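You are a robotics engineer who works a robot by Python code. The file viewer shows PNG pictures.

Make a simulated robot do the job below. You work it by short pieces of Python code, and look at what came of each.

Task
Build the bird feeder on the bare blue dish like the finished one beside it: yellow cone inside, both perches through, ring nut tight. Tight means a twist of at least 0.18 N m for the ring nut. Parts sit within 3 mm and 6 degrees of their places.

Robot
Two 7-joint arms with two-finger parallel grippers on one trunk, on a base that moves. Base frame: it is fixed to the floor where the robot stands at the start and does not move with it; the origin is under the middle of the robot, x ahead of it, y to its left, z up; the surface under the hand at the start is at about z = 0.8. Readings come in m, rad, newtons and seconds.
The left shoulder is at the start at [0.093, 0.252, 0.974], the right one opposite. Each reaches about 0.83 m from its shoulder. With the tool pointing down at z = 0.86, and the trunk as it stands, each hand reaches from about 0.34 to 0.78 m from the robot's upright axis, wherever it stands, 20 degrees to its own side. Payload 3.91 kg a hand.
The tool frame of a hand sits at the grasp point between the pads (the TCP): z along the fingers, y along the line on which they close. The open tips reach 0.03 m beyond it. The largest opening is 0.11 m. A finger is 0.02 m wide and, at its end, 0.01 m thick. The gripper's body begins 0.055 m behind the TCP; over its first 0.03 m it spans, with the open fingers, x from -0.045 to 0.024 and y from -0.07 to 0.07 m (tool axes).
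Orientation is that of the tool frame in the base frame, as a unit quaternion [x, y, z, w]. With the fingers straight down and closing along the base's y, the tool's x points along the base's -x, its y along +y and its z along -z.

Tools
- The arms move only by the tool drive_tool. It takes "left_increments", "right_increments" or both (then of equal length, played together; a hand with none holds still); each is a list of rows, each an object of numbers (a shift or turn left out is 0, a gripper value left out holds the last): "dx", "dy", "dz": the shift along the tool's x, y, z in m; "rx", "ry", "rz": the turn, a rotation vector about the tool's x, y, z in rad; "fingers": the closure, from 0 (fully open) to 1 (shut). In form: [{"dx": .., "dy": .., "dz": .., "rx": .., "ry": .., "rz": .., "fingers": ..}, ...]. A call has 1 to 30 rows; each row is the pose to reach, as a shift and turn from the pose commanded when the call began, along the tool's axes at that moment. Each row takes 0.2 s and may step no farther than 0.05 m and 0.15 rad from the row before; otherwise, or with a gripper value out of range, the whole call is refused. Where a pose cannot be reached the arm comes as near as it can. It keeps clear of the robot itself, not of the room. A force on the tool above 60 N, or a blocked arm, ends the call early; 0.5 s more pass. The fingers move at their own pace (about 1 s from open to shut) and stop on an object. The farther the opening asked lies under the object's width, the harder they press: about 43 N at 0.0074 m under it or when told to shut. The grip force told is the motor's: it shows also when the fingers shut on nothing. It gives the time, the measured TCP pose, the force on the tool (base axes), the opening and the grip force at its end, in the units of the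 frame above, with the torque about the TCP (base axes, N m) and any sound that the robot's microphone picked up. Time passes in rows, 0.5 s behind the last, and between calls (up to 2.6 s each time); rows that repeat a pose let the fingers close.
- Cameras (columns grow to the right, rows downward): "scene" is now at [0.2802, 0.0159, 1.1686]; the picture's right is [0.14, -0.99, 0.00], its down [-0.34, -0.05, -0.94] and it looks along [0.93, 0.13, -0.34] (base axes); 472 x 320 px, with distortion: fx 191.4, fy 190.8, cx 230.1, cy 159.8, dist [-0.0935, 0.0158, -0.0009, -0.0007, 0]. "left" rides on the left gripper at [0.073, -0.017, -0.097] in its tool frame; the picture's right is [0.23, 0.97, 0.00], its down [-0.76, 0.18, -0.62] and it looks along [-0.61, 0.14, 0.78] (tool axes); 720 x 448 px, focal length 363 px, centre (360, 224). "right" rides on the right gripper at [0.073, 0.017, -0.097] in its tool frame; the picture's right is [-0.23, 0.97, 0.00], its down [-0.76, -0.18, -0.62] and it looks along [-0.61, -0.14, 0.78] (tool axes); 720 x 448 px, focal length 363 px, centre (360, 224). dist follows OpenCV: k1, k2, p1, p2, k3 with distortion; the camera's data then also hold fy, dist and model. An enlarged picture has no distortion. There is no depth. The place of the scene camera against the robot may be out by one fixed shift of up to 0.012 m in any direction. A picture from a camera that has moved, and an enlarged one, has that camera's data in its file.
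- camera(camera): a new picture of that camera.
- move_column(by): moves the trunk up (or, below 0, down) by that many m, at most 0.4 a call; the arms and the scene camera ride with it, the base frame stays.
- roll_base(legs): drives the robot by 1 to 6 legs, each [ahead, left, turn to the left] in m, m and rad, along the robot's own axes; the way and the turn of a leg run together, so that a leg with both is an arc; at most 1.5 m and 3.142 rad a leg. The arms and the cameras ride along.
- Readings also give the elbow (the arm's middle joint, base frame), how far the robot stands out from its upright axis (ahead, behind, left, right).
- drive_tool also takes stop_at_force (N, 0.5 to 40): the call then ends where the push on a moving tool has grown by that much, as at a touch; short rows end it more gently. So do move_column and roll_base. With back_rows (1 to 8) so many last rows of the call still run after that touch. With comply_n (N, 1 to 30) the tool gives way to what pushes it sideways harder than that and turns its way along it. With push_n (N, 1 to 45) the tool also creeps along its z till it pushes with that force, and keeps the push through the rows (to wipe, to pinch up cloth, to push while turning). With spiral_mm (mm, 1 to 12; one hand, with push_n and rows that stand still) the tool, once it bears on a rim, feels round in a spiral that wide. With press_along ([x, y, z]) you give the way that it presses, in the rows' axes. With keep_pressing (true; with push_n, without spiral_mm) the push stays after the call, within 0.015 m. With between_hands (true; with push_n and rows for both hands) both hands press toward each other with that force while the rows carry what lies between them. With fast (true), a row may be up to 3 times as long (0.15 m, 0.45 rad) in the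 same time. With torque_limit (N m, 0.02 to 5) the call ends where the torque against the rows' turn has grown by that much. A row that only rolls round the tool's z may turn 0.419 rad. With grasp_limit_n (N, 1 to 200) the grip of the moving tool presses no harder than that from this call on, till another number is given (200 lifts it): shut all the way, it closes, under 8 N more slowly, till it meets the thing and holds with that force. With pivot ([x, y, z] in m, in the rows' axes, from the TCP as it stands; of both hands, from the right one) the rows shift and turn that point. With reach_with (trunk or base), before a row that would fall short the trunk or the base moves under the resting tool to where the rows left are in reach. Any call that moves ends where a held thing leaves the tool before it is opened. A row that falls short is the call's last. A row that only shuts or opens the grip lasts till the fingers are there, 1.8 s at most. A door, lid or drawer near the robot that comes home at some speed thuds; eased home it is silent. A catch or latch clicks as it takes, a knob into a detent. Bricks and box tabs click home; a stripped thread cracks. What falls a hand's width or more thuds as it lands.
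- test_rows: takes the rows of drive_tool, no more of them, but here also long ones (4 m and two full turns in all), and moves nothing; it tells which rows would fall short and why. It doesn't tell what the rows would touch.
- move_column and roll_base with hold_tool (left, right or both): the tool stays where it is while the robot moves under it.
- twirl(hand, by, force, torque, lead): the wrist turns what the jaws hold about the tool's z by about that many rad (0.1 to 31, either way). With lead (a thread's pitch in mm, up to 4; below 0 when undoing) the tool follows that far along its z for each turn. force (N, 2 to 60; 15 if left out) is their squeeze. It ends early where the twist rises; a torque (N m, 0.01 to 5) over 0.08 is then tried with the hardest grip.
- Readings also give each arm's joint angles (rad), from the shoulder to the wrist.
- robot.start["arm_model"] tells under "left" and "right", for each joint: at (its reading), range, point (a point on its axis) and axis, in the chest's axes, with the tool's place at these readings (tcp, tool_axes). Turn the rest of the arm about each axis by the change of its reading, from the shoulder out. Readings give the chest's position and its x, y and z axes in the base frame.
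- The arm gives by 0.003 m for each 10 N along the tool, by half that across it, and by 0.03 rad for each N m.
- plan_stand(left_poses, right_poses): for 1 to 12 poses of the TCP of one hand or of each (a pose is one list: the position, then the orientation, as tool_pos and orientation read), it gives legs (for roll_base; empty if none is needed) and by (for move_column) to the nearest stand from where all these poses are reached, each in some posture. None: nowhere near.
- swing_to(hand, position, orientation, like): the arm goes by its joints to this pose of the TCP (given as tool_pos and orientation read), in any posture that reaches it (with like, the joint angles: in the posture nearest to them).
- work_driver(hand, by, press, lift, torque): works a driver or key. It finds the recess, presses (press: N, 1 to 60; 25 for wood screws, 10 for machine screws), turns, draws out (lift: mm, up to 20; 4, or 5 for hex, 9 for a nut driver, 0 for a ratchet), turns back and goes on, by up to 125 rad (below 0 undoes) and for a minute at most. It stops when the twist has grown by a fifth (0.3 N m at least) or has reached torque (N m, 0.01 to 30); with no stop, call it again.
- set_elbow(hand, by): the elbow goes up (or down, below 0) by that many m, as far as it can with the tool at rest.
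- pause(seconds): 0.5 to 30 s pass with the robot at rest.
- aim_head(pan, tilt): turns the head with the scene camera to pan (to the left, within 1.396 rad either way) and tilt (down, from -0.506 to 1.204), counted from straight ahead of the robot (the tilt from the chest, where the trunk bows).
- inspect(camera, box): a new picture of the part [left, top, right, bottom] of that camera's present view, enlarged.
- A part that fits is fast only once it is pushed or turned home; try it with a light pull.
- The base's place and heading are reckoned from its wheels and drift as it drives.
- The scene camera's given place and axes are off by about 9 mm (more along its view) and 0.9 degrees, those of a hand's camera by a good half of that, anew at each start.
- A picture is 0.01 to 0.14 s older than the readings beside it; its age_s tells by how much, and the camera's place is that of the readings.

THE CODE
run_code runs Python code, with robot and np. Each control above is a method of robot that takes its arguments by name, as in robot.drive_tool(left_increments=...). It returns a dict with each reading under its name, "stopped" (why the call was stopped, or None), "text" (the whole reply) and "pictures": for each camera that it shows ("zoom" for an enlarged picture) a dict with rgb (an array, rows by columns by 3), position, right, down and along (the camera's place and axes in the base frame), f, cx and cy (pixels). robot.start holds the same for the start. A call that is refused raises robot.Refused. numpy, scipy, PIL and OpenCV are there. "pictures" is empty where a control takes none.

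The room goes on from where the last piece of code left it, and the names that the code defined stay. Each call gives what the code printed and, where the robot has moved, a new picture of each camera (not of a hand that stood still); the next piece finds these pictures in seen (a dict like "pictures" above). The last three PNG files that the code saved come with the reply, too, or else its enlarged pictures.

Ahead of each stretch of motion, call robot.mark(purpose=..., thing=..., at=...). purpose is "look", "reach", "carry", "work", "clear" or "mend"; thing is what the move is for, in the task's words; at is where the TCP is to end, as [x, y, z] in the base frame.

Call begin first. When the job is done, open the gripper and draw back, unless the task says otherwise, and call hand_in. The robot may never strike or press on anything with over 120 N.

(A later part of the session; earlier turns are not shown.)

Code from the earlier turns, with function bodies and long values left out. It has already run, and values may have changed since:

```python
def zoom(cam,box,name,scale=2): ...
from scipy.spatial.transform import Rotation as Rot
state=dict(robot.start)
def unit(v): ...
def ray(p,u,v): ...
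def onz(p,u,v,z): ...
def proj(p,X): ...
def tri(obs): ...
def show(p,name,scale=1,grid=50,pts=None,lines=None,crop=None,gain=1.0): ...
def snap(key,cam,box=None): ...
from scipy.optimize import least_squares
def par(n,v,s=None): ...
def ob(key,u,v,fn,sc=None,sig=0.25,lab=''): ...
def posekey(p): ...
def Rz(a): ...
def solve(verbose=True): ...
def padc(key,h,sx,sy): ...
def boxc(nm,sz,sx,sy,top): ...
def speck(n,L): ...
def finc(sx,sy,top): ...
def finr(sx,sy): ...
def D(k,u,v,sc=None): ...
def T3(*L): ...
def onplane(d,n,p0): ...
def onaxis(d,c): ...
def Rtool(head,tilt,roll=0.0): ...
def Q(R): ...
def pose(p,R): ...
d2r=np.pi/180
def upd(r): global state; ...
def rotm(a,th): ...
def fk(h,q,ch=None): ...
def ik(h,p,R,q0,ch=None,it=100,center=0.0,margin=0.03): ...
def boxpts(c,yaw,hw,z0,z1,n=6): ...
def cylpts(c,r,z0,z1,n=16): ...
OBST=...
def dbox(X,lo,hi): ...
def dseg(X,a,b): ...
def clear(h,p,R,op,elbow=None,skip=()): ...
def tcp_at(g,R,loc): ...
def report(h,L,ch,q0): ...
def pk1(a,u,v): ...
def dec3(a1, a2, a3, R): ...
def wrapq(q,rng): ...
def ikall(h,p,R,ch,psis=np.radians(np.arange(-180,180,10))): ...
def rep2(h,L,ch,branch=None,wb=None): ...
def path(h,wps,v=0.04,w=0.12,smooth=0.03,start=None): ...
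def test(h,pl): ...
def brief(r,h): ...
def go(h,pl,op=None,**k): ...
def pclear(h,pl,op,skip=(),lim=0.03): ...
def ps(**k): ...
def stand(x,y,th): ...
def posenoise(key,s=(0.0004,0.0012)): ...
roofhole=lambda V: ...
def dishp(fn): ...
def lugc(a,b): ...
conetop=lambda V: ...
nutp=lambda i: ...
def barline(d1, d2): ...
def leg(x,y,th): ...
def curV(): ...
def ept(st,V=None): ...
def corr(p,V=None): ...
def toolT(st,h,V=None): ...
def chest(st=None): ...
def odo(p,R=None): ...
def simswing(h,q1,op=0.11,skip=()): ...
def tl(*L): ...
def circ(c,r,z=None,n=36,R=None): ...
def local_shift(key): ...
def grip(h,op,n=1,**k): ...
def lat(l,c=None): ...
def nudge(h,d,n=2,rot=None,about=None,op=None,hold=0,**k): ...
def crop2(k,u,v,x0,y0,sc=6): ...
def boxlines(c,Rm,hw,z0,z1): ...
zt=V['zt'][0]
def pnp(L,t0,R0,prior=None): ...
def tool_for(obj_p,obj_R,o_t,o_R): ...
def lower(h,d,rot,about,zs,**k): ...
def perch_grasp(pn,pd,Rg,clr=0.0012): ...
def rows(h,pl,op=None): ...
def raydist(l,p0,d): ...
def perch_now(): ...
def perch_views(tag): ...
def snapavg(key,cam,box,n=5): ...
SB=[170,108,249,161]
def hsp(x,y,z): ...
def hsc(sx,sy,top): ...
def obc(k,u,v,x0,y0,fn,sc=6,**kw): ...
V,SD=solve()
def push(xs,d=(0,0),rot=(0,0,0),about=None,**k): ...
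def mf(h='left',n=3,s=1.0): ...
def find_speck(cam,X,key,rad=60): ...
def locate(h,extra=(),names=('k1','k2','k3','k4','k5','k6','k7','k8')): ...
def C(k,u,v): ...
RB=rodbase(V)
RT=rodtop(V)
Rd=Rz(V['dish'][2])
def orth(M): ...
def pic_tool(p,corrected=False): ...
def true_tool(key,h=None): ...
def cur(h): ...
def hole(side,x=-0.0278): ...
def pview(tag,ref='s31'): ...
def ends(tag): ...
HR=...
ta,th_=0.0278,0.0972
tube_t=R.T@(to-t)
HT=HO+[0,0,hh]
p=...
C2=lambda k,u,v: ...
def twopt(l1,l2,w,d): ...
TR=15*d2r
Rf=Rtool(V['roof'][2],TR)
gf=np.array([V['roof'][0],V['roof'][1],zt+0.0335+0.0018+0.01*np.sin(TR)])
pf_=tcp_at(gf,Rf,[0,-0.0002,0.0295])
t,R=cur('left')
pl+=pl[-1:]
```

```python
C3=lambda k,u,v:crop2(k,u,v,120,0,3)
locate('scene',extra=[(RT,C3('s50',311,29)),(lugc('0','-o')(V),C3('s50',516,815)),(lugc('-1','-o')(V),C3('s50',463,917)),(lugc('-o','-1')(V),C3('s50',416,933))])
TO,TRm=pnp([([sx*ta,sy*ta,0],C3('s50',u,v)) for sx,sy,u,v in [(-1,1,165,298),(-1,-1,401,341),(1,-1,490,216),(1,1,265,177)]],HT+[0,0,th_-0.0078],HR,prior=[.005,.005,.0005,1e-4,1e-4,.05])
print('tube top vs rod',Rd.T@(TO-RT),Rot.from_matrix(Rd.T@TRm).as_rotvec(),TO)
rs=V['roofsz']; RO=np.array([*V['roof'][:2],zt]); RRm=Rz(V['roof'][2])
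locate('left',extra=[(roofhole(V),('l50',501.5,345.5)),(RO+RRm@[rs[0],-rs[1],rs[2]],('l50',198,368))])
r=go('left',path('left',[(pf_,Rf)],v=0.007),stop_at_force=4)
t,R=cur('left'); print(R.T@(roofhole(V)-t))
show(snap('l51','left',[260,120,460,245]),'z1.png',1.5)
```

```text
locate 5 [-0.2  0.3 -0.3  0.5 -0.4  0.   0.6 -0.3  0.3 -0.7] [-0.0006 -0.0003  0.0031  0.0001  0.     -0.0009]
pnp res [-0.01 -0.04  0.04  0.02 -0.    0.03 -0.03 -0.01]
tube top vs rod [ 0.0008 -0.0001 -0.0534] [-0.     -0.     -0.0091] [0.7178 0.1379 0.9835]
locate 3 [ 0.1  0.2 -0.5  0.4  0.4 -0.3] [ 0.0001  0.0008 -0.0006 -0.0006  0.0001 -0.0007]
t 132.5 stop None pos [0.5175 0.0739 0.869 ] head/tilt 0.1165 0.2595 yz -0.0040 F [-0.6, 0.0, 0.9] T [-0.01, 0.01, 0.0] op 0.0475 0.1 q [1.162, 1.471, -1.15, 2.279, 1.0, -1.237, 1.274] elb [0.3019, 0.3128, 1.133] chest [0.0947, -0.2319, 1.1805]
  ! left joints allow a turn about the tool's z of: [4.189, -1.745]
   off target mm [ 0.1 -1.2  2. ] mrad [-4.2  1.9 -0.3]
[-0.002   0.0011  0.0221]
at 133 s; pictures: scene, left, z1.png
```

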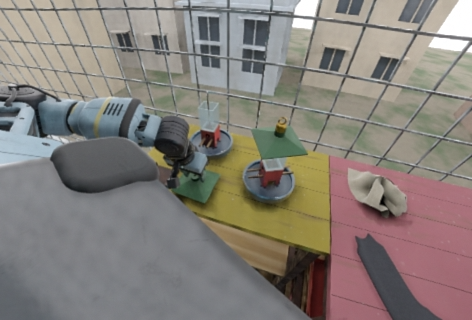

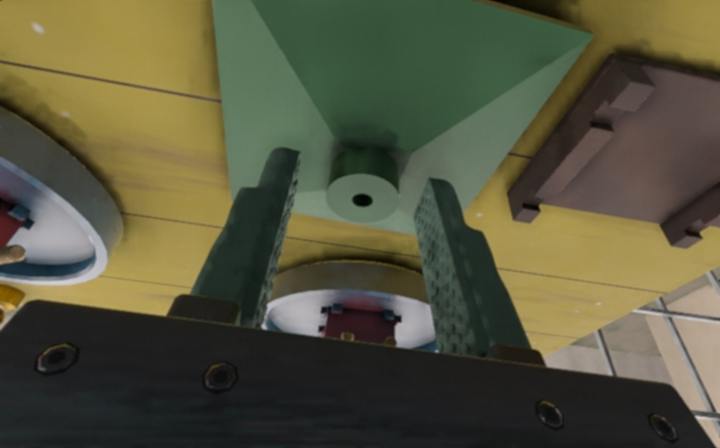

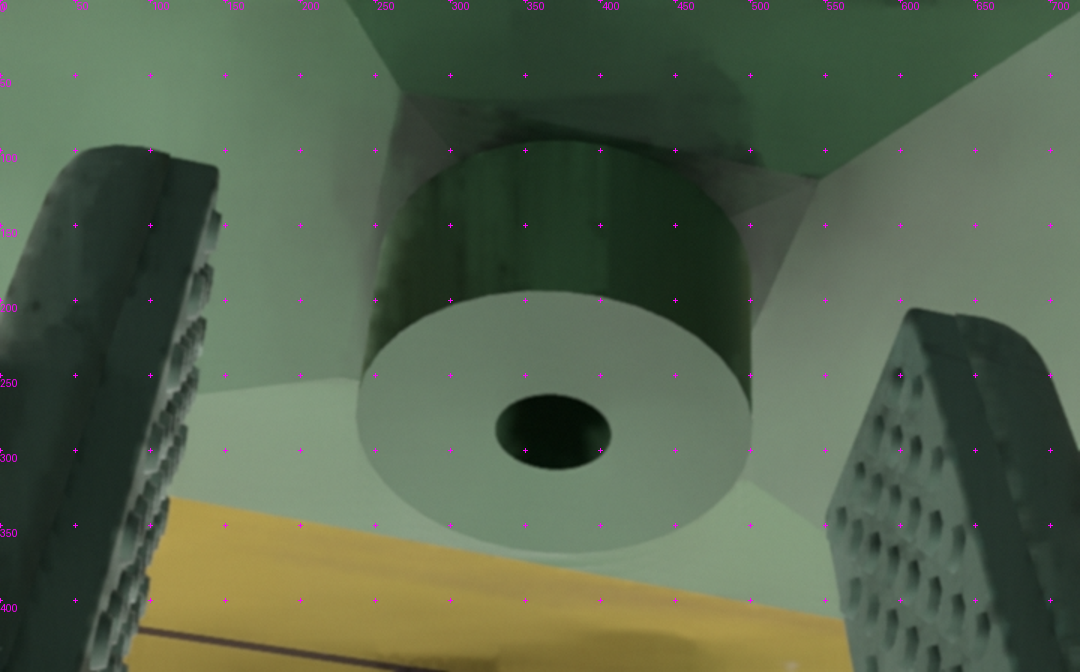

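```python
import dis,io
def brief(f):
    out=[]
    for i in dis.get_instructions(f):
        if i.opname in('RESUME','PUSH_NULL','PRECALL','CACHE','COPY_FREE_VARS','MAKE_CELL','NOP'): continue
        o=i.opname
        if o.startswith('LOAD'):
            if hasattr(i.argval,'co_code'): out.append('<<'+brief(i.argval)+'>>')
            elif o=='LOAD_ATTR' or o=='LOAD_METHOD': out.append('.'+str(i.argval))
            else: out.append(str(i.argval))
        elif o.startswith('STORE'): out.append('->'+str(i.argval)+';')
        elif o=='BINARY_OP' or o=='COMPARE_OP': out.append(i.argrepr)
        elif o.startswith('CALL'): out.append('call%s'%(i.arg if i.arg is not None else ''))
        elif o=='KW_NAMES': out.append('kw'+str(f.__code__.co_consts[i.arg] if hasattr(f,'__code__') else f.co_consts[i.arg]))
        else: out.append(o.lower()[:12]+(str(i.arg) if i.arg is not None else ''))
    return ' '.join(out)
for n in ['go','grip','nudge','lower','cur','odo','pnp','mf','lat','D','snap','Rtool','tcp_at','tool_for','rep2','clear']:
    print('##',n,brief(globals()[n]));print()
```

```text
d_tuple2 build_map0 k dict_merge1 call1 return_value swap2 pop_top swap2 ->z; reraise0

## cur snap _c h call2 pop_top true_tool _c call1 return_value

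## odo ept state call1 unpack_seque2 ->('te', 'Re'); Re .T np .array p call1 te - @ get_iter x swap2 build_list0 swap2 get_iter for_iter14 ->x; float x call1 list_append2 jump_backwar16 end_for pop_top ->pp; ->x; R pop_jump_if_2 pp return_value pp Q Re .T R @ call1 build_tuple2 return_value swap2 pop_top swap2 ->x; reraise0

## pnp L get_iter x l swap3 build_list0 swap2 get_iter for_iter39 unpack_seque2 ->('x', 'l'); np .array x float call2 D l call0 build_tuple2 list_append2 jump_backwar41 end_for pop_top swap3 ->l; ->x; ->dd; R0 dd prior t0 build_tuple4 <<Rot .from_rotvec x 3 None binary_slice call1 .as_matrix call0 R0 @ ->R; np .concatenate dd get_iter X q u v swap5 build_list0 swap2 get_iter for_iter58 unpack_seque2 ->X; unpack_seque3 ->('q', 'u'); ->v; proj q t0 x None 3 binary_slice + ('R', 'X') @ + call2 0 binary_subsc ('u', 'v') build_list2 - F0 q cam binary_subsc binary_subsc * q f binary_subsc / list_append2 jump_backwar60 end_for pop_top swap5 ->v; ->u; ->q; ->X; call1 ->r; prior pop_jump_if_2 r return_value np .r_ r 0.25 x * np .array prior call1 / build_tuple2 binary_subsc return_value swap2 pop_top swap5 ->v; ->u; ->q; ->X; reraise0>> make_functio set_function8 ->f; least_squares f np .zeros 6 call1 0.01 ('x_scale',) call3 ->s; print pnp res s .fun None 2 len dd call1 * binary_slice .round 2 call1 call2 pop_top t0 s .x None 3 binary_slice + Rot .from_rotvec s .x 3 None binary_slice call1 .as_matrix call0 R0 @ build_tuple2 return_value swap2 pop_top swap3 ->l; ->x; reraise0

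## mf build_list0 ->F; build_list0 ->T; range n call1 get_iter for_iter93 ->i; upd robot .pause s ('seconds',) call1 call1 ->('r', 'F'); .append r .get h _mean force + ('r', 'h') _wrist_force + binary_subsc call2 call1 pop_top T .append ('r', 'h') _wrist_torque + binary_subsc call1 pop_top jump_backwar95 end_for pop_top print F np .mean F 0 call2 .round 2 call1 T np .mean T 0 call2 .round 3 call1 call4 pop_top np .mean F 0 call2 np .mean T 0 call2 build_tuple2 return_value

## lat onaxis D l call0 c pop_jump_if_6 RT jump_forward1 c call2 unpack_seque2 ->('X', 's'); round float s call1 1000 * 2 call2 round float X 2 binary_subsc call1 4 call2 build_tuple2 return_value

## D sc pop_jump_if_20 P k binary_subsc cam binary_subsc scene bool(==) pop_jump_if_2 2 jump_forward1 1.5 ->sc; corr P k binary_subsc call1 u 0.5 + sc / 0.5 - v 0.5 + sc / 0.5 - build_tuple3 return_value

## snap box pop_jump_if_54 robot .inspect ('cam', 'box') get_iter b swap2 build_list0 swap2 get_iter for_iter23 ->b; int round b call1 call1 list_append2 jump_backwar25 end_for pop_top swap2 ->b; ('camera', 'box') call2 jump_forward18 robot .camera cam ('camera',) call1 ->r; dict r pictures binary_subsc box pop_jump_if_2 zoom jump_forward1 cam binary_subsc call1 ->p; ('cam', 'p') cam ->None; state .items call0 get_iter k v swap3 build_map0 swap2 get_iter for_iter15 unpack_seque2 ->('k', 'v'); k ('pictures', 'text', 'arm_model') contains_op1 pop_jump_if_2 jump_backwar13 ('k', 'v') map_add2 jump_backwar17 end_for pop_top swap3 ->v; ->k; p state ->None; p P key ->None; p return_value swap2 pop_top swap2 ->b; reraise0 swap2 pop_top swap3 ->v; ->k; reraise0

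## Rtool np .diag build_list0 (-1.0, 1, -1) list_extend1 call1 ->R0; Rz head call1 Rot .from_rotvec 0 tilt unary_negati 0 build_list3 call1 .as_matrix call0 @ R0 @ Rz roll call1 @ return_value

## tcp_at np .array g call1 R np .array loc call1 @ - return_value

## tool_for ('obj_R', 'o_R') .T @ ->Rt; np .array obj_p call1 ('Rt', 'o_t') @ - Rt build_tuple2 return_value

## rep2 L get_iter extended_arg1 for_iter393 unpack_seque6 ->('nm', 'g'); ->('R', 'loc'); ->('op', 'skip'); tcp_at ('g', 'R') loc call3 ->p; ikall ('h', 'p') ('R', 'ch') call4 unpack_seque2 ->('sol', 'd');  ->txt; N <<q 1 binary_subsc np .pi 2 / < return_value>> make_functio build_tuple2 F <<q 1 binary_subsc np .pi 2 / > return_value>> make_functio build_tuple2 build_tuple2 get_iter extended_arg1 for_iter326 unpack_seque2 ->br; ->f; branch to_bool pop_jump_if_7 ('br', 'branch') bool(!=) pop_jump_if_2 jump_backwar21 sol get_iter x swap2 build_list0 swap2 get_iter for_iter79 ->x; f x 1 binary_subsc call1 to_bool pop_jump_if_2 jump_backwar21 abs x 0 binary_subsc call1 1.9 bool(<) pop_jump_if_2 jump_backwar41 wb pop_jump_if_33 np .sign x 1 binary_subsc 5 binary_subsc call1 wb bool(==) pop_jump_if_2 jump_backwar77 x list_append2 jump_backwar81 end_for pop_top ->s; ->x; s to_bool pop_jump_if_2 jump_backwar122 max s <<x 2 binary_subsc return_value>> make_functio ('key',) call2 ->b; clear ('h', 'p') ('R', 'op') b 3 binary_subsc skip call6 ->c; txt  %s psi[%d,%d] mg %.2f @%d %s %s br np .degrees min <<return_gener pop_top .0 get_iter for_iter9 ->('x', 'x'); 0 binary_subsc yield_value0 pop_top jump_backwar11 end_for pop_top return_const1 call3 reraise1>> make_functio s get_iter call0 call1 call1 np .degrees max <<return_gener pop_top .0 get_iter for_iter9 ->('x', 'x'); 0 binary_subsc yield_value0 pop_top jump_backwar11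 end_for pop_top return_const1 call3 reraise1>> make_functio s get_iter call0 call1 call1 b 2 binary_subsc np .degrees b 0 binary_subsc call1 b 1 binary_subsc .round 1 call1 c .items call0 get_iter k v swap3 build_map0 swap2 get_iter for_iter20 unpack_seque2 ->k; ->v; v 1 binary_subsc 0.03 bool(<) pop_jump_if_2 jump_backwar17 k v map_add2 jump_backwar22 end_for pop_top swap3 ->v; ->k; build_tuple7 % += ->txt; extended_arg1 jump_backwar329 end_for pop_top print nm d %.3f d % txt call3 pop_top extended_arg1 jump_backwar396 end_for pop_top return_const0 swap2 pop_top swap2 ->x; reraise0 swap2 pop_top swap3 ->v; ->k; reraise0

## clear build_map0 ->out; np .array 0.08 h left bool(==) pop_jump_if_2 -0.017 jump_forward1 0.017 -0.106 build_list3 call1 ->cam; -0.01 op 2 / -0.055 build_list3 0.01 op 2 / 0.014 + 0.03 build_list3 build_tuple2 -0.01 op unary_negati 2 / 0.014 - -0.055 build_list3 0.01 op unary_negati 2 / 0.03 build_list3 build_tuple2 build_list0 (-0.045, -0.057, -0.09) list_extend1 build_list0 (0.024, 0.057, -0.055) list_extend1 build_tuple2 ('fing+', 'fing-', 'body') build_const_3 ->boxes; p 0.19 R None None build_slice2 2 build_tuple2 binary_subsc * - ->w; OBST .items call0 get_iter for_iter245 unpack_seque2 ->('n', 'X'); ('n', 'skip') contains_op0 pop_jump_if_2 jump_backwar12 ('X', 'p') - R @ ->L; boxes .items call0 get_iter k b swap3 build_map0 swap2 get_iter for_iter18 unpack_seque2 ->('k', 'b'); k dbox L build_list1 b list_extend1 call6 call0 map_add2 jump_backwar20 end_for pop_top ->d; ->k; ->b; np .linalg .norm ('L', 'cam') - 1 ('axis',) call2 .min call0 0.03 - d cam ->None; dseg L np .array build_list0 (0, 0, -0.11) list_extend1 call1 np .array build_list0 (0, 0, -0.19) list_extend1 call1 call3 0.052 - d wrist ->None; elbow pop_jump_if_18 dseg ('X', 'w') elbow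 call3 0.055 - d fore ->None; min ('d', 'd') .get ('key',) call2 ->('k', 'k'); round float ('d', 'k') binary_subsc call1 3 call2 build_tuple2 ('out', 'n') ->None; jump_backwar247 end_for pop_top np .array boxes .values call0 get_iter b i j k swap5 build_list0 swap2 get_iter for_iter54 ->b; (0, 1) get_iter get_iter for_iter44 ->i; (0, 1) get_iter get_iter for_iter34 ->j; (0, 1) get_iter get_iter for_iter24 ->('k', 'b'); i binary_subsc 0 binary_subsc b j binary_subsc 1 binary_subsc ('b', 'k') binary_subsc 2 binary_subsc build_list3 list_append5 jump_backwar26 end_for pop_top jump_backwar36 end_for pop_top jump_backwar46 end_for pop_top jump_backwar56 end_for pop_top swap5 ->k; ->j; ->i; ->b; call1 R .T @ p + ->cs; g round float min dF cs nF @ .max call0 - dF ('p', 'R') cam @ + nF @ - 0.03 - dF w nF @ - 0.052 - call3 call1 3 call2 build_tuple2 out fence ->None; c round float ('p', 'R') cam @ + 2 binary_subsc 0.03 - 0.8 - call1 3 call2 build_tuple2 out camz ->None; out return_value swap2 pop_top swap3 ->b; ->k; reraise0 swap2 pop_top swap5 ->k; ->j; ->i; ->b; reraise0
at 133 s; pictures: none, as the robot has not moved
```

```python
for n in ['go','grip','nudge','lower','show','true_tool']:
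    print('##',n,brief(globals()[n]));print()
p=snap('l52','left'); show(corr(p),'l52',1.5)
p=snap('s52','scene'); show(corr(p),'s52',2)
print(cur('left'),pf_,Rf)
```

```text
## go upd robot .drive_tool () build_map0 h _increments + rows ('h', 'pl') op call3 build_map1 dict_merge1 k dict_merge1 call1 call1 ->r; brief ('r', 'h') call2 pop_top cur h call1 unpack_seque2 ->('t', 'R'); print    off target mm ('t', 'pl') -1 binary_subsc 0 binary_subsc - 1000 * .round 1 call1 mrad Rot .from_matrix ('R', 'pl') -1 binary_subsc 1 binary_subsc .T @ call1 .as_rotvec call0 1000 * .round 1 call1 call4 pop_top r return_value

## grip upd robot .drive_tool () build_map0 h _increments + fingers float np .clip 1 op 0.11 / - 0 1 call3 call1 build_map1 build_list1 n * build_map1 dict_merge1 k dict_merge1 call1 call1 ->r; brief ('r', 'h') call2 pop_top r return_value

## nudge cur h call1 unpack_seque2 ->('t', 'R'); build_list0 ->pl; list np .arange 1 n 1 + call2 n / call1 1.0 build_list1 hold * + get_iter for_iter163 ->s; rot pop_jump_if_21 np .eye 3 call1 jump_forward56 Rot .from_rotvec np .array rot call1 s * call1 .as_matrix call0 ->dR; about pop_jump_if_2 t jump_forward20 np .array about call1 ->c; pl .append ('c', 'dR') ('t', 'c') - @ + np .array d call1 s * + ('dR', 'R') @ build_tuple2 call1 pop_top jump_backwar165 end_for pop_top go ('h', 'pl') op build_tuple3 build_map0 k dict_merge1 call1 return_value

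## lower cur h call1 unpack_seque2 ->('t', 'R'); Rot .from_rotvec rot call1 .as_matrix call0 ->('dR', 'about'); ('dR', 't') about - @ + np .array d call1 + ->t2; go ('h', 'zs') get_iter z swap2 build_list0 swap2 get_iter for_iter14 ->('z', 't2'); 0 0 z build_list3 - ('dR', 'R') @ build_tuple2 list_append2 jump_backwar16 end_for pop_top swap2 ->z; build_tuple2 build_map0 k dict_merge1 call1 return_value swap2 pop_top swap2 ->z; reraise0

## show p rgb binary_subsc ->rgb; gain 1.0 bool(!=) pop_jump_if_43 255 rgb 255.0 / 1 gain / ** * .astype np .uint8 call1 ->rgb; Image .fromarray rgb call1 ->im; 0 copy1 ->x0; ->y0; crop to_bool pop_jump_if_24 im .crop crop call1 ->('im', 'crop'); None 2 binary_slice unpack_seque2 ->x0; ->y0; im .size unpack_seque2 ->('W', 'H'); im .resize int W scale * call1 int H scale * call1 build_tuple2 Image .BICUBIC call2 ->im; ImageDraw .Draw im call1 ->d; scale x0 y0 build_tuple3 <<u x0 - 0.5 + scale * 0.5 - v y0 - 0.5 + scale * 0.5 - build_tuple2 return_value>> make_functio set_function8 ->T; grid to_bool pop_jump_if_185 range 0 1000 grid call3 get_iter for_iter168 ->u; range 0 1000 grid call3 get_iter for_iter66 ->v; T ('u', 'v') call2 unpack_seque2 ->a; ->b; d .line a 2 - b a 2 + b build_list4 (255, 0, 255) ('fill',) call2 pop_top d .line a b 2 - a b 2 + build_list4 (255, 0, 255) ('fill',) call2 pop_top jump_backwar68 end_for pop_top d .text T u 0 call2 0 binary_subsc 2 + 0 build_tuple2 str u call1 (255, 0, 255) ('fill',) call3 pop_top d .text 0 T 0 u call2 1 binary_subsc 2 + build_tuple2 str u call1 (255, 0, 255) ('fill',) call3 pop_top jump_backwar170 end_for pop_top pts pop_jump_if_83 proj p np .array pts call1 call2 get_iter for_iter48 unpack_seque2 ->('u', 'v'); T ('u', 'v') call2 unpack_seque2 ->a; ->b; d .ellipse a 2 - b 2 - a 2 + b 2 +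 build_list4 (0, 255, 255) ('outline',) call2 pop_top jump_backwar50 end_for pop_top lines pop_jump_if_82 lines get_iter for_iter76 ->L; proj p np .array L call1 call2 get_iter u v swap3 build_list0 swap2 get_iter for_iter13 unpack_seque2 ->('u', 'v'); T ('u', 'v') call2 list_append2 jump_backwar15 end_for pop_top ->q; ->u; ->v; d .line q (0, 255, 255) ('fill',) call2 pop_top jump_backwar78 end_for pop_top im .save name call1 pop_top return_const0 swap2 pop_top swap3 ->v; ->u; reraise0

## true_tool corr P key binary_subsc call1 ->q; MT q cam binary_subsc binary_subsc unpack_seque2 ->('mt', 'mR'); orth np .stack q right binary_subsc q down binary_subsc q along binary_subsc build_list3 1 call2 call1 mR .T @ ->('R', 'q'); position binary_subsc ('R', 'mt') @ - R build_tuple2 return_value

Traceback (most recent call last):
  File "code104", line 3, in <module>
    p=snap('l52','left'); show(corr(p),'l52',1.5)
                          ~~~~^^^^^^^^^^^^^^^^^^^
  File "code4", line 53, in show
    im.save(name)
    ~~~~~~~^^^^^^
ValueError: unknown file extension:
at 133 s; pictures: none, as the robot has not moved
```

```python
p=snap('l52','left'); show(corr(p),'l52.png',1.5)
p=snap('s52','scene'); show(corr(p),'s52.png',2)
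print(cur('left'),pf_,Rf); print(RO,RRm,rs,roofhole(V))
```

```text
(array([0.5175, 0.0739, 0.869 ]), array([[-0.9599, -0.1163,  0.2552],
       [-0.1134,  0.9932,  0.026 ],
       [-0.2565, -0.004 , -0.9665]])) [0.5173 0.0752 0.8671] [[-0.9593 -0.1166  0.2571]
 [-0.1126  0.9932  0.0302]
 [-0.2588  0.     -0.9659]]
[0.5249 0.0758 0.8007] [[ 0.9932 -0.1166  0.    ]
 [ 0.1166  0.9932  0.    ]
 [ 0.      0.      1.    ]] [0.0618 0.0618 0.0119] [0.5249 0.0758 0.8482]
at 133 s; pictures: l52.png, s52.png
```

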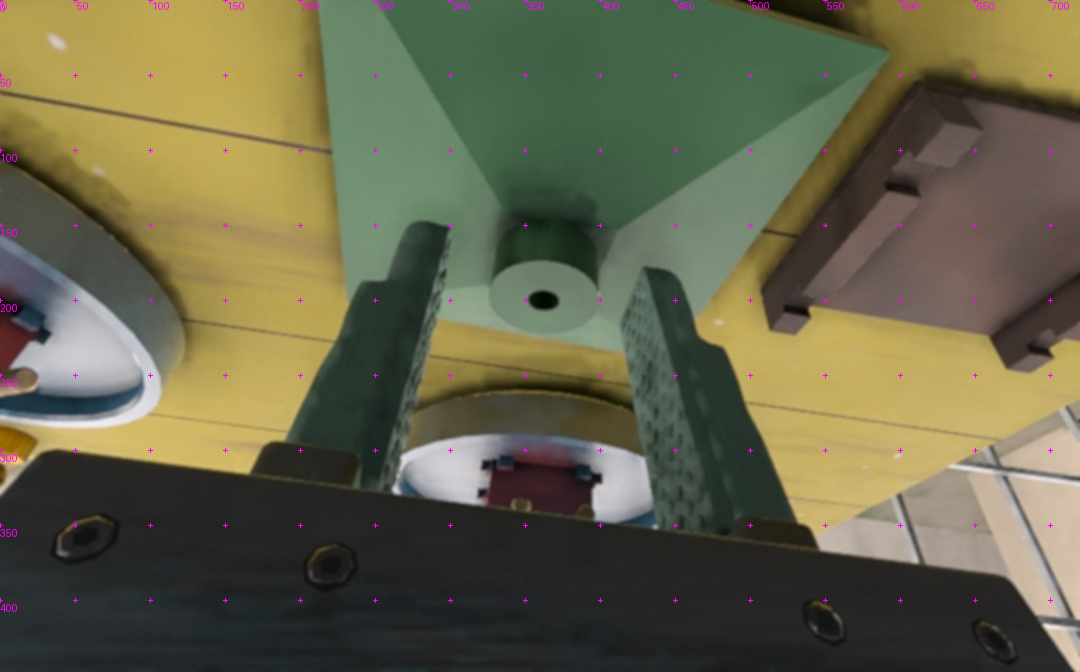

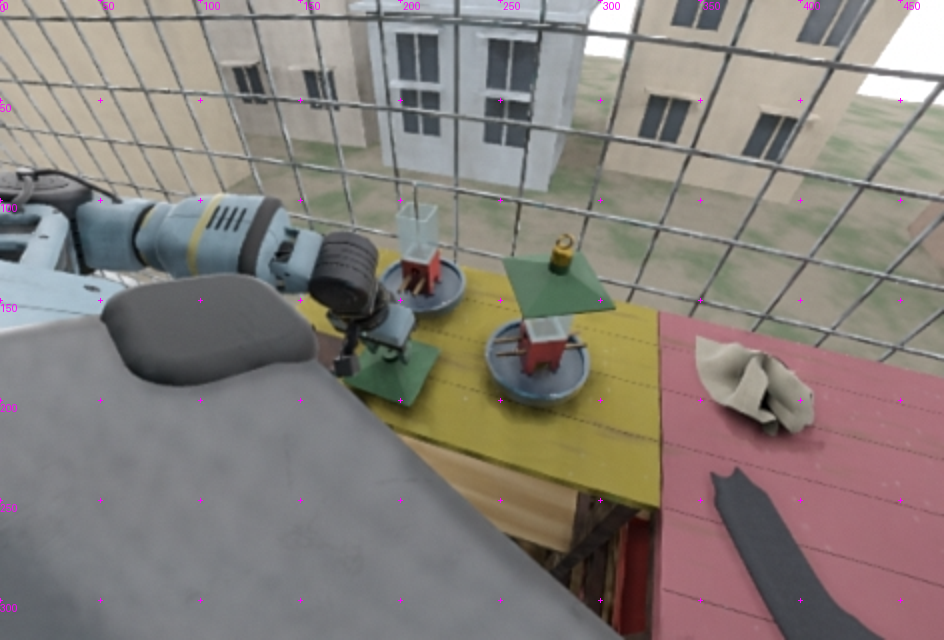

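```python
t,R=cur('left')
r=go('left',[(pf_,Rf)]*4,op=[0.04,0.032,0.0,0.0],grasp_limit_n=30)
p=snap('l53','left'); show(corr(p),'l53.png',1.5)
print(r['text'])
```

```text
Traceback (most recent call last):
  File "code106", line 2, in <module>
    r=go('left',[(pf_,Rf)]*4,op=[0.04,0.032,0.0,0.0],grasp_limit_n=30)
  File "code23", line 40, in go
    r=upd(robot.drive_tool(**{h+'_increments':rows(h,pl,op)},**k)); brief(r,h)
                                                                    ~~~~~^^^^^
TypeError: brief() takes 1 positional argument but 2 were given
at 134 s; pictures: scene, left
```

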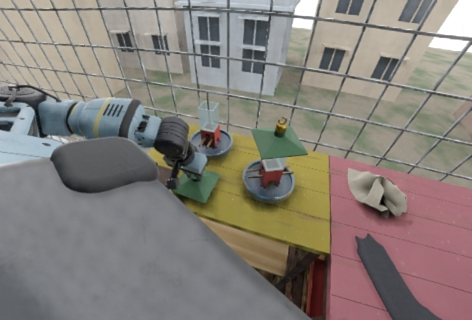

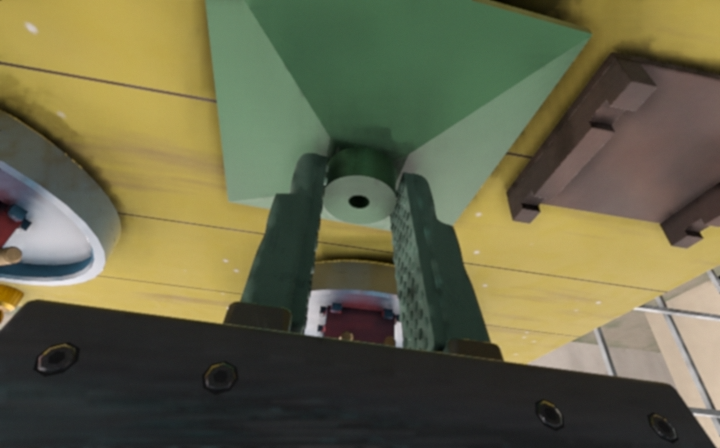

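```python
decomp=brief
def brief(r,h):
    print('t',r['time_s'],'stop',r['stopped'],'pos',r[h+'_tool_pos'],'F',r[h+'_wrist_force'],'T',r[h+'_wrist_torque'],'op',r[h+'_opening'],'gf',r[h+'_grip_force'],'q',r[h+'_joint angles'],'elb',r[h+'_elbow'])
    std=('time_s','left_','right_','trunk travel','robot x','stands out','chest ','head pan')
    for l in r['text'].split('\n'):
        if not l.startswith(std) or (h+'_mean' in l): print('  |',l)
brief(state,'left') if False else None
print({k:state[k] for k in ['left_tool_pos','left_wrist_force','left_opening','left_grip_force']})
print(cur('left'))
p=snap('l53','left'); show(corr(p),'l53.png',1.5)
p=snapavg('l53z','left',[290,130,430,240]); show(corr(p),'l53z.png',1.5,grid=0);print(p['rgb'].shape)
```

```text
{'left_tool_pos': [0.5176, 0.0748, 0.8684], 'left_wrist_force': [0.3, -0.8, -0.6], 'left_opening': 0.0271, 'left_grip_force': 28.0}
(array([0.5166, 0.0748, 0.8683]), array([[-0.9576, -0.1168,  0.2632],
       [-0.1128,  0.9932,  0.0305],
       [-0.2649, -0.0005, -0.9643]]))
(448, 720, 3)
at 134 s; pictures: l53.png, l53z.png
```

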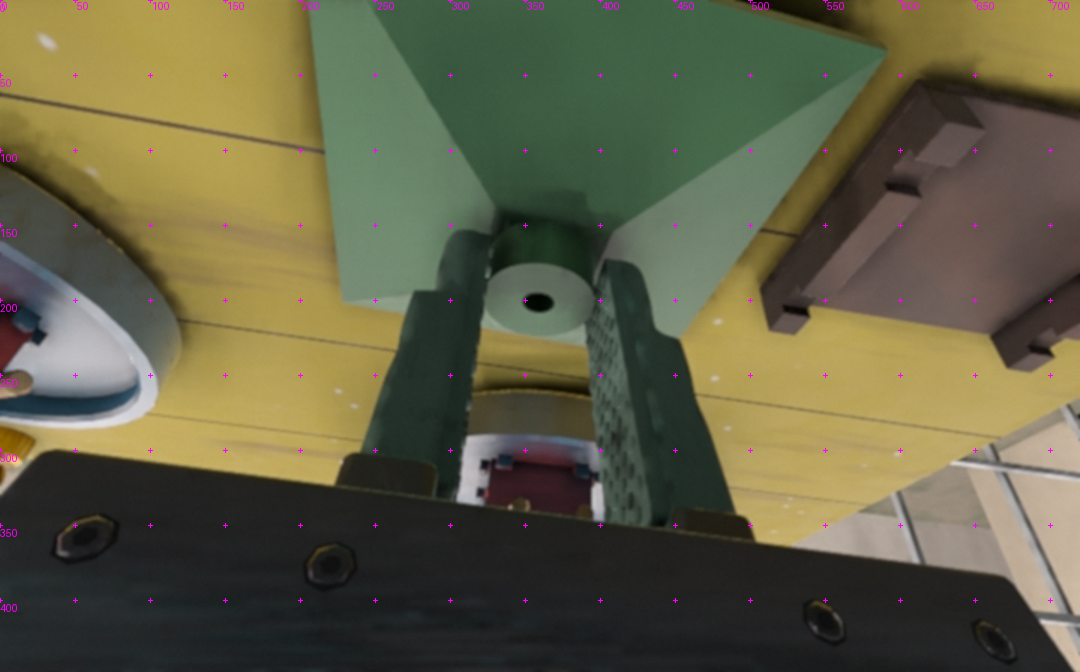

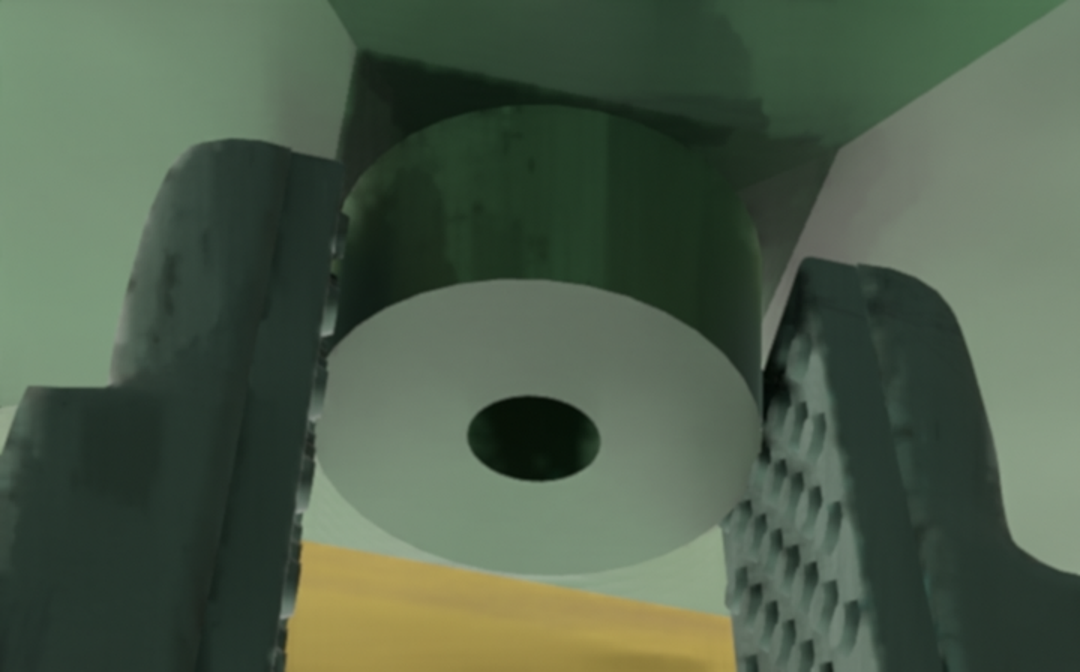

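```python
a=snapavg('l53a','left',[168,165,288,240]); b=snapavg('l53b','left',[520,0,640,75])
show(corr(a),'a.png',1.5,grid=0); show(corr(b),'b.png',1.5,grid=0)
c=snapavg('l53c','left',[170,0,290,75]); show(corr(c),'c.png',1.5,grid=0)
print(decomp(locate))
```

```text
Traceback (most recent call last):
  File "code108", line 4, in <module>
    print(decomp(locate))
          ~~~~~~^^^^^^^^
  File "code103", line 8, in brief
    if hasattr(i.argval,'co_code'): out.append('<<'+brief(i.argval)+'>>')
                                                    ~~~~~^^^^^^^^^^
TypeError: brief() missing 1 required positional argument: 'h'
at 134 s; pictures: a.png, b.png, c.png
```

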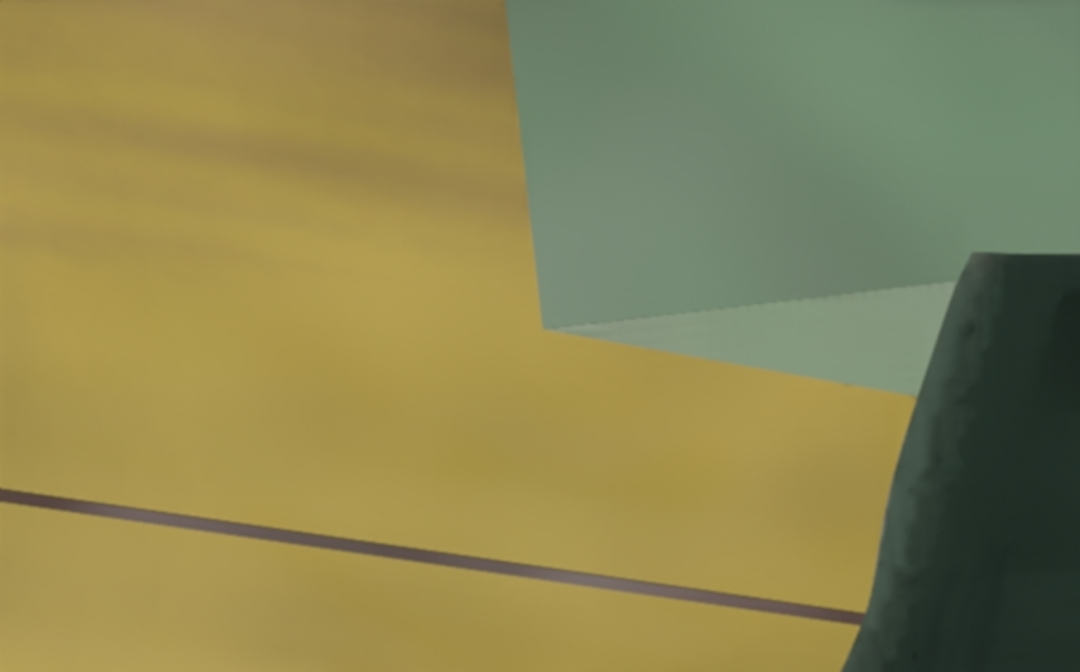

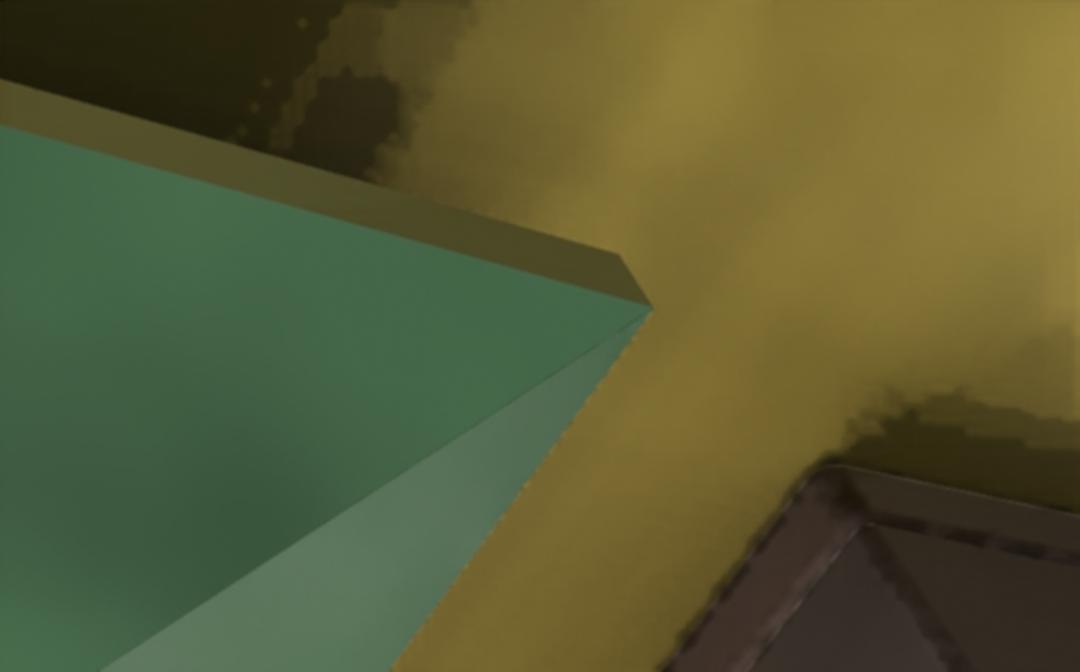

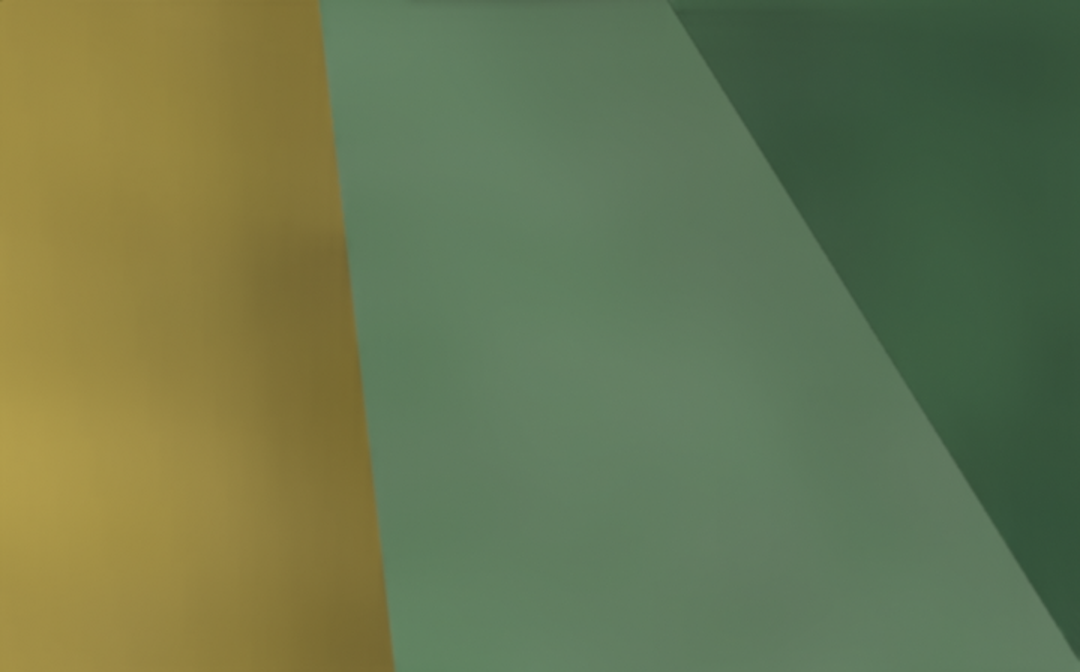

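```python
def decomp(f):
    out=[]
    for i in dis.get_instructions(f):
        if i.opname in('RESUME','PUSH_NULL','PRECALL','CACHE','COPY_FREE_VARS','MAKE_CELL','NOP'): continue
        o=i.opname
        if o.startswith('LOAD'):
            if hasattr(i.argval,'co_code'): out.append('<<'+decomp(i.argval)+'>>')
            elif o=='LOAD_ATTR' or o=='LOAD_METHOD': out.append('.'+str(i.argval))
            else: out.append(str(i.argval))
        elif o.startswith('STORE'): out.append('->'+str(i.argval)+';')
        elif o=='BINARY_OP' or o=='COMPARE_OP': out.append(i.argrepr)
        elif o.startswith('CALL'): out.append('call%s'%(i.arg if i.arg is not None else ''))
        else: out.append(o.lower()[:8]+(str(i.arg) if i.arg is not None else ''))
    return ' '.join(out)
print(decomp(locate)); print(decomp(rows)); print(decomp(corr))
def rayof(l):
    q,u,v=D(*l)
    d=np.array(q['along'])+np.array(q['right'])*(u-q['cx'])/q['f']+np.array(q['down'])*(v-q['cy'])/q['f']
    return np.array(q['position']),d/np.linalg.norm(d)
def fitpl(pts,lns,t0,R0):
    rp=[(np.array(X,float),rayof(l)) for X,l in pts]; rl=[(np.array(A,float),np.array(B,float),rayof(l)) for A,B,l in lns]
    def fun(x):
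        R=Rot.from_rotvec(x[3:]).as_matrix()@R0; t=t0+x[:3]; r=[]
        for X,(o,d) in rp:
            w=t+R@X-o; r+=list(np.cross(w,d)/np.linalg.norm(w)*363)
        for A,B,(o,d) in rl:
            n=np.cross(t+R@A-o,t+R@B-o); n/=np.linalg.norm(n); r.append(n@d*363)
        return np.array(r)
    s=least_squares(fun,np.zeros(6),x_scale=0.01); print('res',s.fun.round(2))
    return t0+s.x[:3],Rot.from_rotvec(s.x[3:]).as_matrix()@R0
w_=0.0617;h_=0.0117
ro_,rR_=fitpl([((w_,-w_,h_),('l53a',543,329)),((-w_,w_,h_),('l53b',653,307)),((0,0,0.0475),('l53z',534,438))],
   [((w_,-w_,h_),(-w_,-w_,h_),('l53c',319,2)),((-w_,w_,h_),(-w_,-w_,h_),('l53b',0,125)),((-w_,w_,h_),(w_,w_,h_),('l53b',391,670))],RO,RRm)
print(ro_,Rot.from_matrix(rR_).as_rotvec())
t,R=cur('left'); ro_t=R.T@(ro_-t); ro_R=R.T@rR_; print(ro_t)
print('eave thickness', onplane(D('l53b',619,254),rR_[:,0],ro_-w_*rR_[:,0]))
print(TO,Rot.from_matrix(TRm).as_rotvec(),RT,RB)
```

```text
list extra call1 ->L; names get_iter for_iter101 ->n; np .r_ V n binary_s V zt binary_s 0 binary_s build_tu2 binary_s ->X; %s_%s_%.1f h n state time_s binary_s build_tu3 % ->key; find_speck h ('X', 'key') call3 ->uv; uv pop_jump2 jump_bac73 L .append ('X', 'key') uv 0 binary_s uv 1 binary_s 1 build_tu4 build_tu2 call1 pop_top jump_bac103 end_for pop_top posekey P L 0 binary_s 1 binary_s 0 binary_s binary_s call1 ->nk; PAR .pop nk None call2 pop_top h scene bool(!=) pop_jump32 np .array 0.0008 build_li1 3 * 0.002 build_li1 3 * + call1 jump_for31 np .array 0.003 build_li1 3 * 0.002 build_li1 3 * + call1 ->sg; L h nk sg build_tu4 <<curV call0 ->('V2', 'x'); V2 nk ->None; build_li0 ->r; L get_iter for_iter97 unpack_s2 ->('X', 'l'); D l call0 unpack_s3 ->('_', 'u'); ->v; corr P l 0 binary_s binary_s V2 call2 ->('q', 'r'); .append proj ('q',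 'X') call2 0 binary_s ('u', 'v') build_li2 - F0 h binary_s * q f binary_s / h scene bool(!=) pop_jump2 0.5 jump_for1 0.12 / call1 pop_top jump_bac99 end_for pop_top np .r_ np .concatenate r call1 x sg / build_tu2 binary_s return_v>> make_fun set_func8 ->f; least_squares f np .zeros 6 call1 0.001 soft_l1 2 ('x_scale', 'loss', 'f_scale') call5 ->s; print locate len L call1 s .fun None -6 binary_s .round 1 call1 s .x call4 pop_top par nk np .zeros 6 call1 sg call3 pop_top s .x PAR nk binary_s 0 ->None; h scene bool(!=) pop_jump21 true_tool L 0 binary_s 1 binary_s 0 binary_s h call2 return_v None return_v
cur h call1 unpack_s2 ->('t', 'R'); build_li0 ->out; enumerate pl call1 get_iter for_iter239 unpack_s2 ->i; unpack_s2 ->('p', 'Rr'); R .T ('p', 't') - @ ->d; Rot .from_matrix R .T Rr @ call1 .as_rotvec call0 ->r; dict zip build_li0 ('dx', 'dy', 'dz', 'rx', 'ry', 'rz') list_ext1 map float np .r_ ('d', 'r') build_tu2 binary_s call2 call2 call1 ->o; isinstance op list call2 to_bool pop_jump27 op min i len op call1 1 - call2 binary_s jump_for1 op ->oo; oo pop_jump41 float np .clip 1 oo 0.11 / - 0 1 call3 call1 o fingers ->None; out .append o call1 pop_top jump_bac241 end_for pop_top out return_v
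V pop_jump10 curV call0 ->V; V c_ p cam binary_s + binary_s .copy call0 ->c; posekey p call1 ->nk; ('nk', 'V') contains0 pop_jump7 ('c', 'V') nk binary_s + ->c; np .stack p right binary_s p down binary_s p along binary_s build_li3 1 call2 ->R; ept p state binary_s V call2 unpack_s2 ->('te', 'Re'); ('Re', 'R') @ Rot .from_rotvec c 3 None binary_s call1 .as_matrix call0 @ ->R2; dict p call1 ->('q', 'te'); ('Re', 'p') position binary_s ('R', 'c') None 3 binary_s @ + @ + q position ->None; R2 .T unpack_s3 q right ->None; q down ->None; q along ->None; q return_v
res [ 0.05 -0.11  0.09  0.01 -0.05 -0.03 -0.07  0.42  0.05 -0.29 -0.19 -0.24]
[0.524  0.0755 0.8017] [ 0.0012 -0.0025  0.1165]
[ 0.0104 -0.0001  0.0662]
eave thickness [0.4555 0.1297 0.8093]
[0.7178 0.1379 0.9835] [-0.     -0.      0.1833] [0.7171 0.1378 1.0369] [0.7171 0.1378 0.8145]
at 134 s; pictures: none, as the robot has not moved
```

```python
Rroof=Rz(0.186)
ph,Rh=tool_for([RT[0],RT[1],1.0369+0.008],Rroof,ro_t,ro_R)
t,R=cur('left')
pl=path('left',[(t+[0,0,0.07],R),(np.array([0.56,0.095,ph[2]+0.005]),Rh),(ph+[-0.06,-0.015,0.022],Rh),(ph+[0,0,0.018],Rh),(ph,Rh)],v=0.03,smooth=0.025)
print(len(pl),ph)
for p_,R_ in pl: print(p_.round(4),(p_+R_@ro_t).round(4))
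test('left',pl); pclear('left',pl,0.027,skip=('roof',))
```

```text
16 [0.7098 0.1367 1.1116]
[0.5166 0.0748 0.8816] [0.524  0.0756 0.8149]
[0.5169 0.075  0.9081] [0.5243 0.0757 0.8414]
[0.5188 0.0758 0.937 ] [0.5262 0.0766 0.8703]
[0.5236 0.0781 0.9655] [0.531  0.0789 0.8988]
[0.5301 0.0811 0.9937] [0.5375 0.082  0.927 ]
[0.5369 0.0843 1.0219] [0.5443 0.0852 0.9552]
[0.5438 0.0875 1.05  ] [0.5511 0.0885 0.9834]
[0.5511 0.0908 1.0778] [0.5584 0.0918 1.0111]
[0.5615 0.0948 1.102 ] [0.5687 0.0959 1.0354]
[0.58   0.1008 1.1173] [0.5872 0.1019 1.0506]
[0.6054 0.1085 1.1248] [0.6126 0.1096 1.0582]
[0.6328 0.1165 1.1295] [0.64   0.1176 1.0628]
[0.6604 0.1241 1.1314] [0.6677 0.1252 1.0647]
[0.6863 0.1308 1.1284] [0.6935 0.1319 1.0618]
[0.7035 0.1351 1.1187] [0.7107 0.1363 1.0521]
[0.7098 0.1367 1.1116] [0.7171 0.1378 1.0449]
16 rows: every row is in reach
{}
at 134 s; pictures: scene
```

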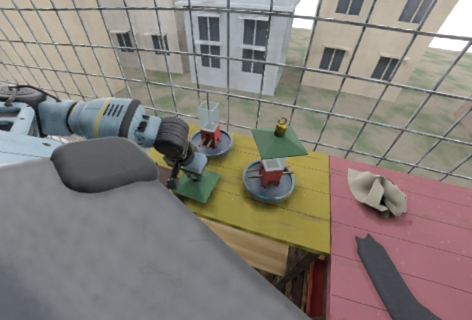

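```python
pend,_=tool_for([RT[0],RT[1],0.976],Rroof,ro_t,ro_R)
robot.mark(purpose='carry',thing='green roof',at=odo(pend))
pl=path('left',[(t+[0,0,0.07],R),(np.array([0.56,0.095,ph[2]+0.005]),Rh),(ph+[-0.06,-0.015,0.022],Rh),(ph+[0,0,0.02],Rh),(ph,Rh)],v=0.025,smooth=0.02)
r=go('left',pl)
p=snap('l54','left'); show(corr(p),'l54.png',1.5)
p=snapavg('s54','scene',[168,62,247,115]); show(corr(p),'s54.png',2,grid=0,pts=[RT])
```

```text
t 138.3 stop None pos [0.7119, 0.1383, 1.1113] F [0.2, 0.3, -0.7] T [-0.02, 0.01, 0.01] op 0.0271 gf 28.2 q [1.792, 1.094, -0.913, 1.454, 1.232, -1.845, 0.665] elb [0.4095, 0.2434, 1.158]
  | left joints allow a turn about the tool's z of: [3.665, -2.269]
   off target mm [ 2.7 -1.  -2.6] mrad [0.4 6.3 1.8]
at 138 s; pictures: scene, left, l54.png, s54.png
```

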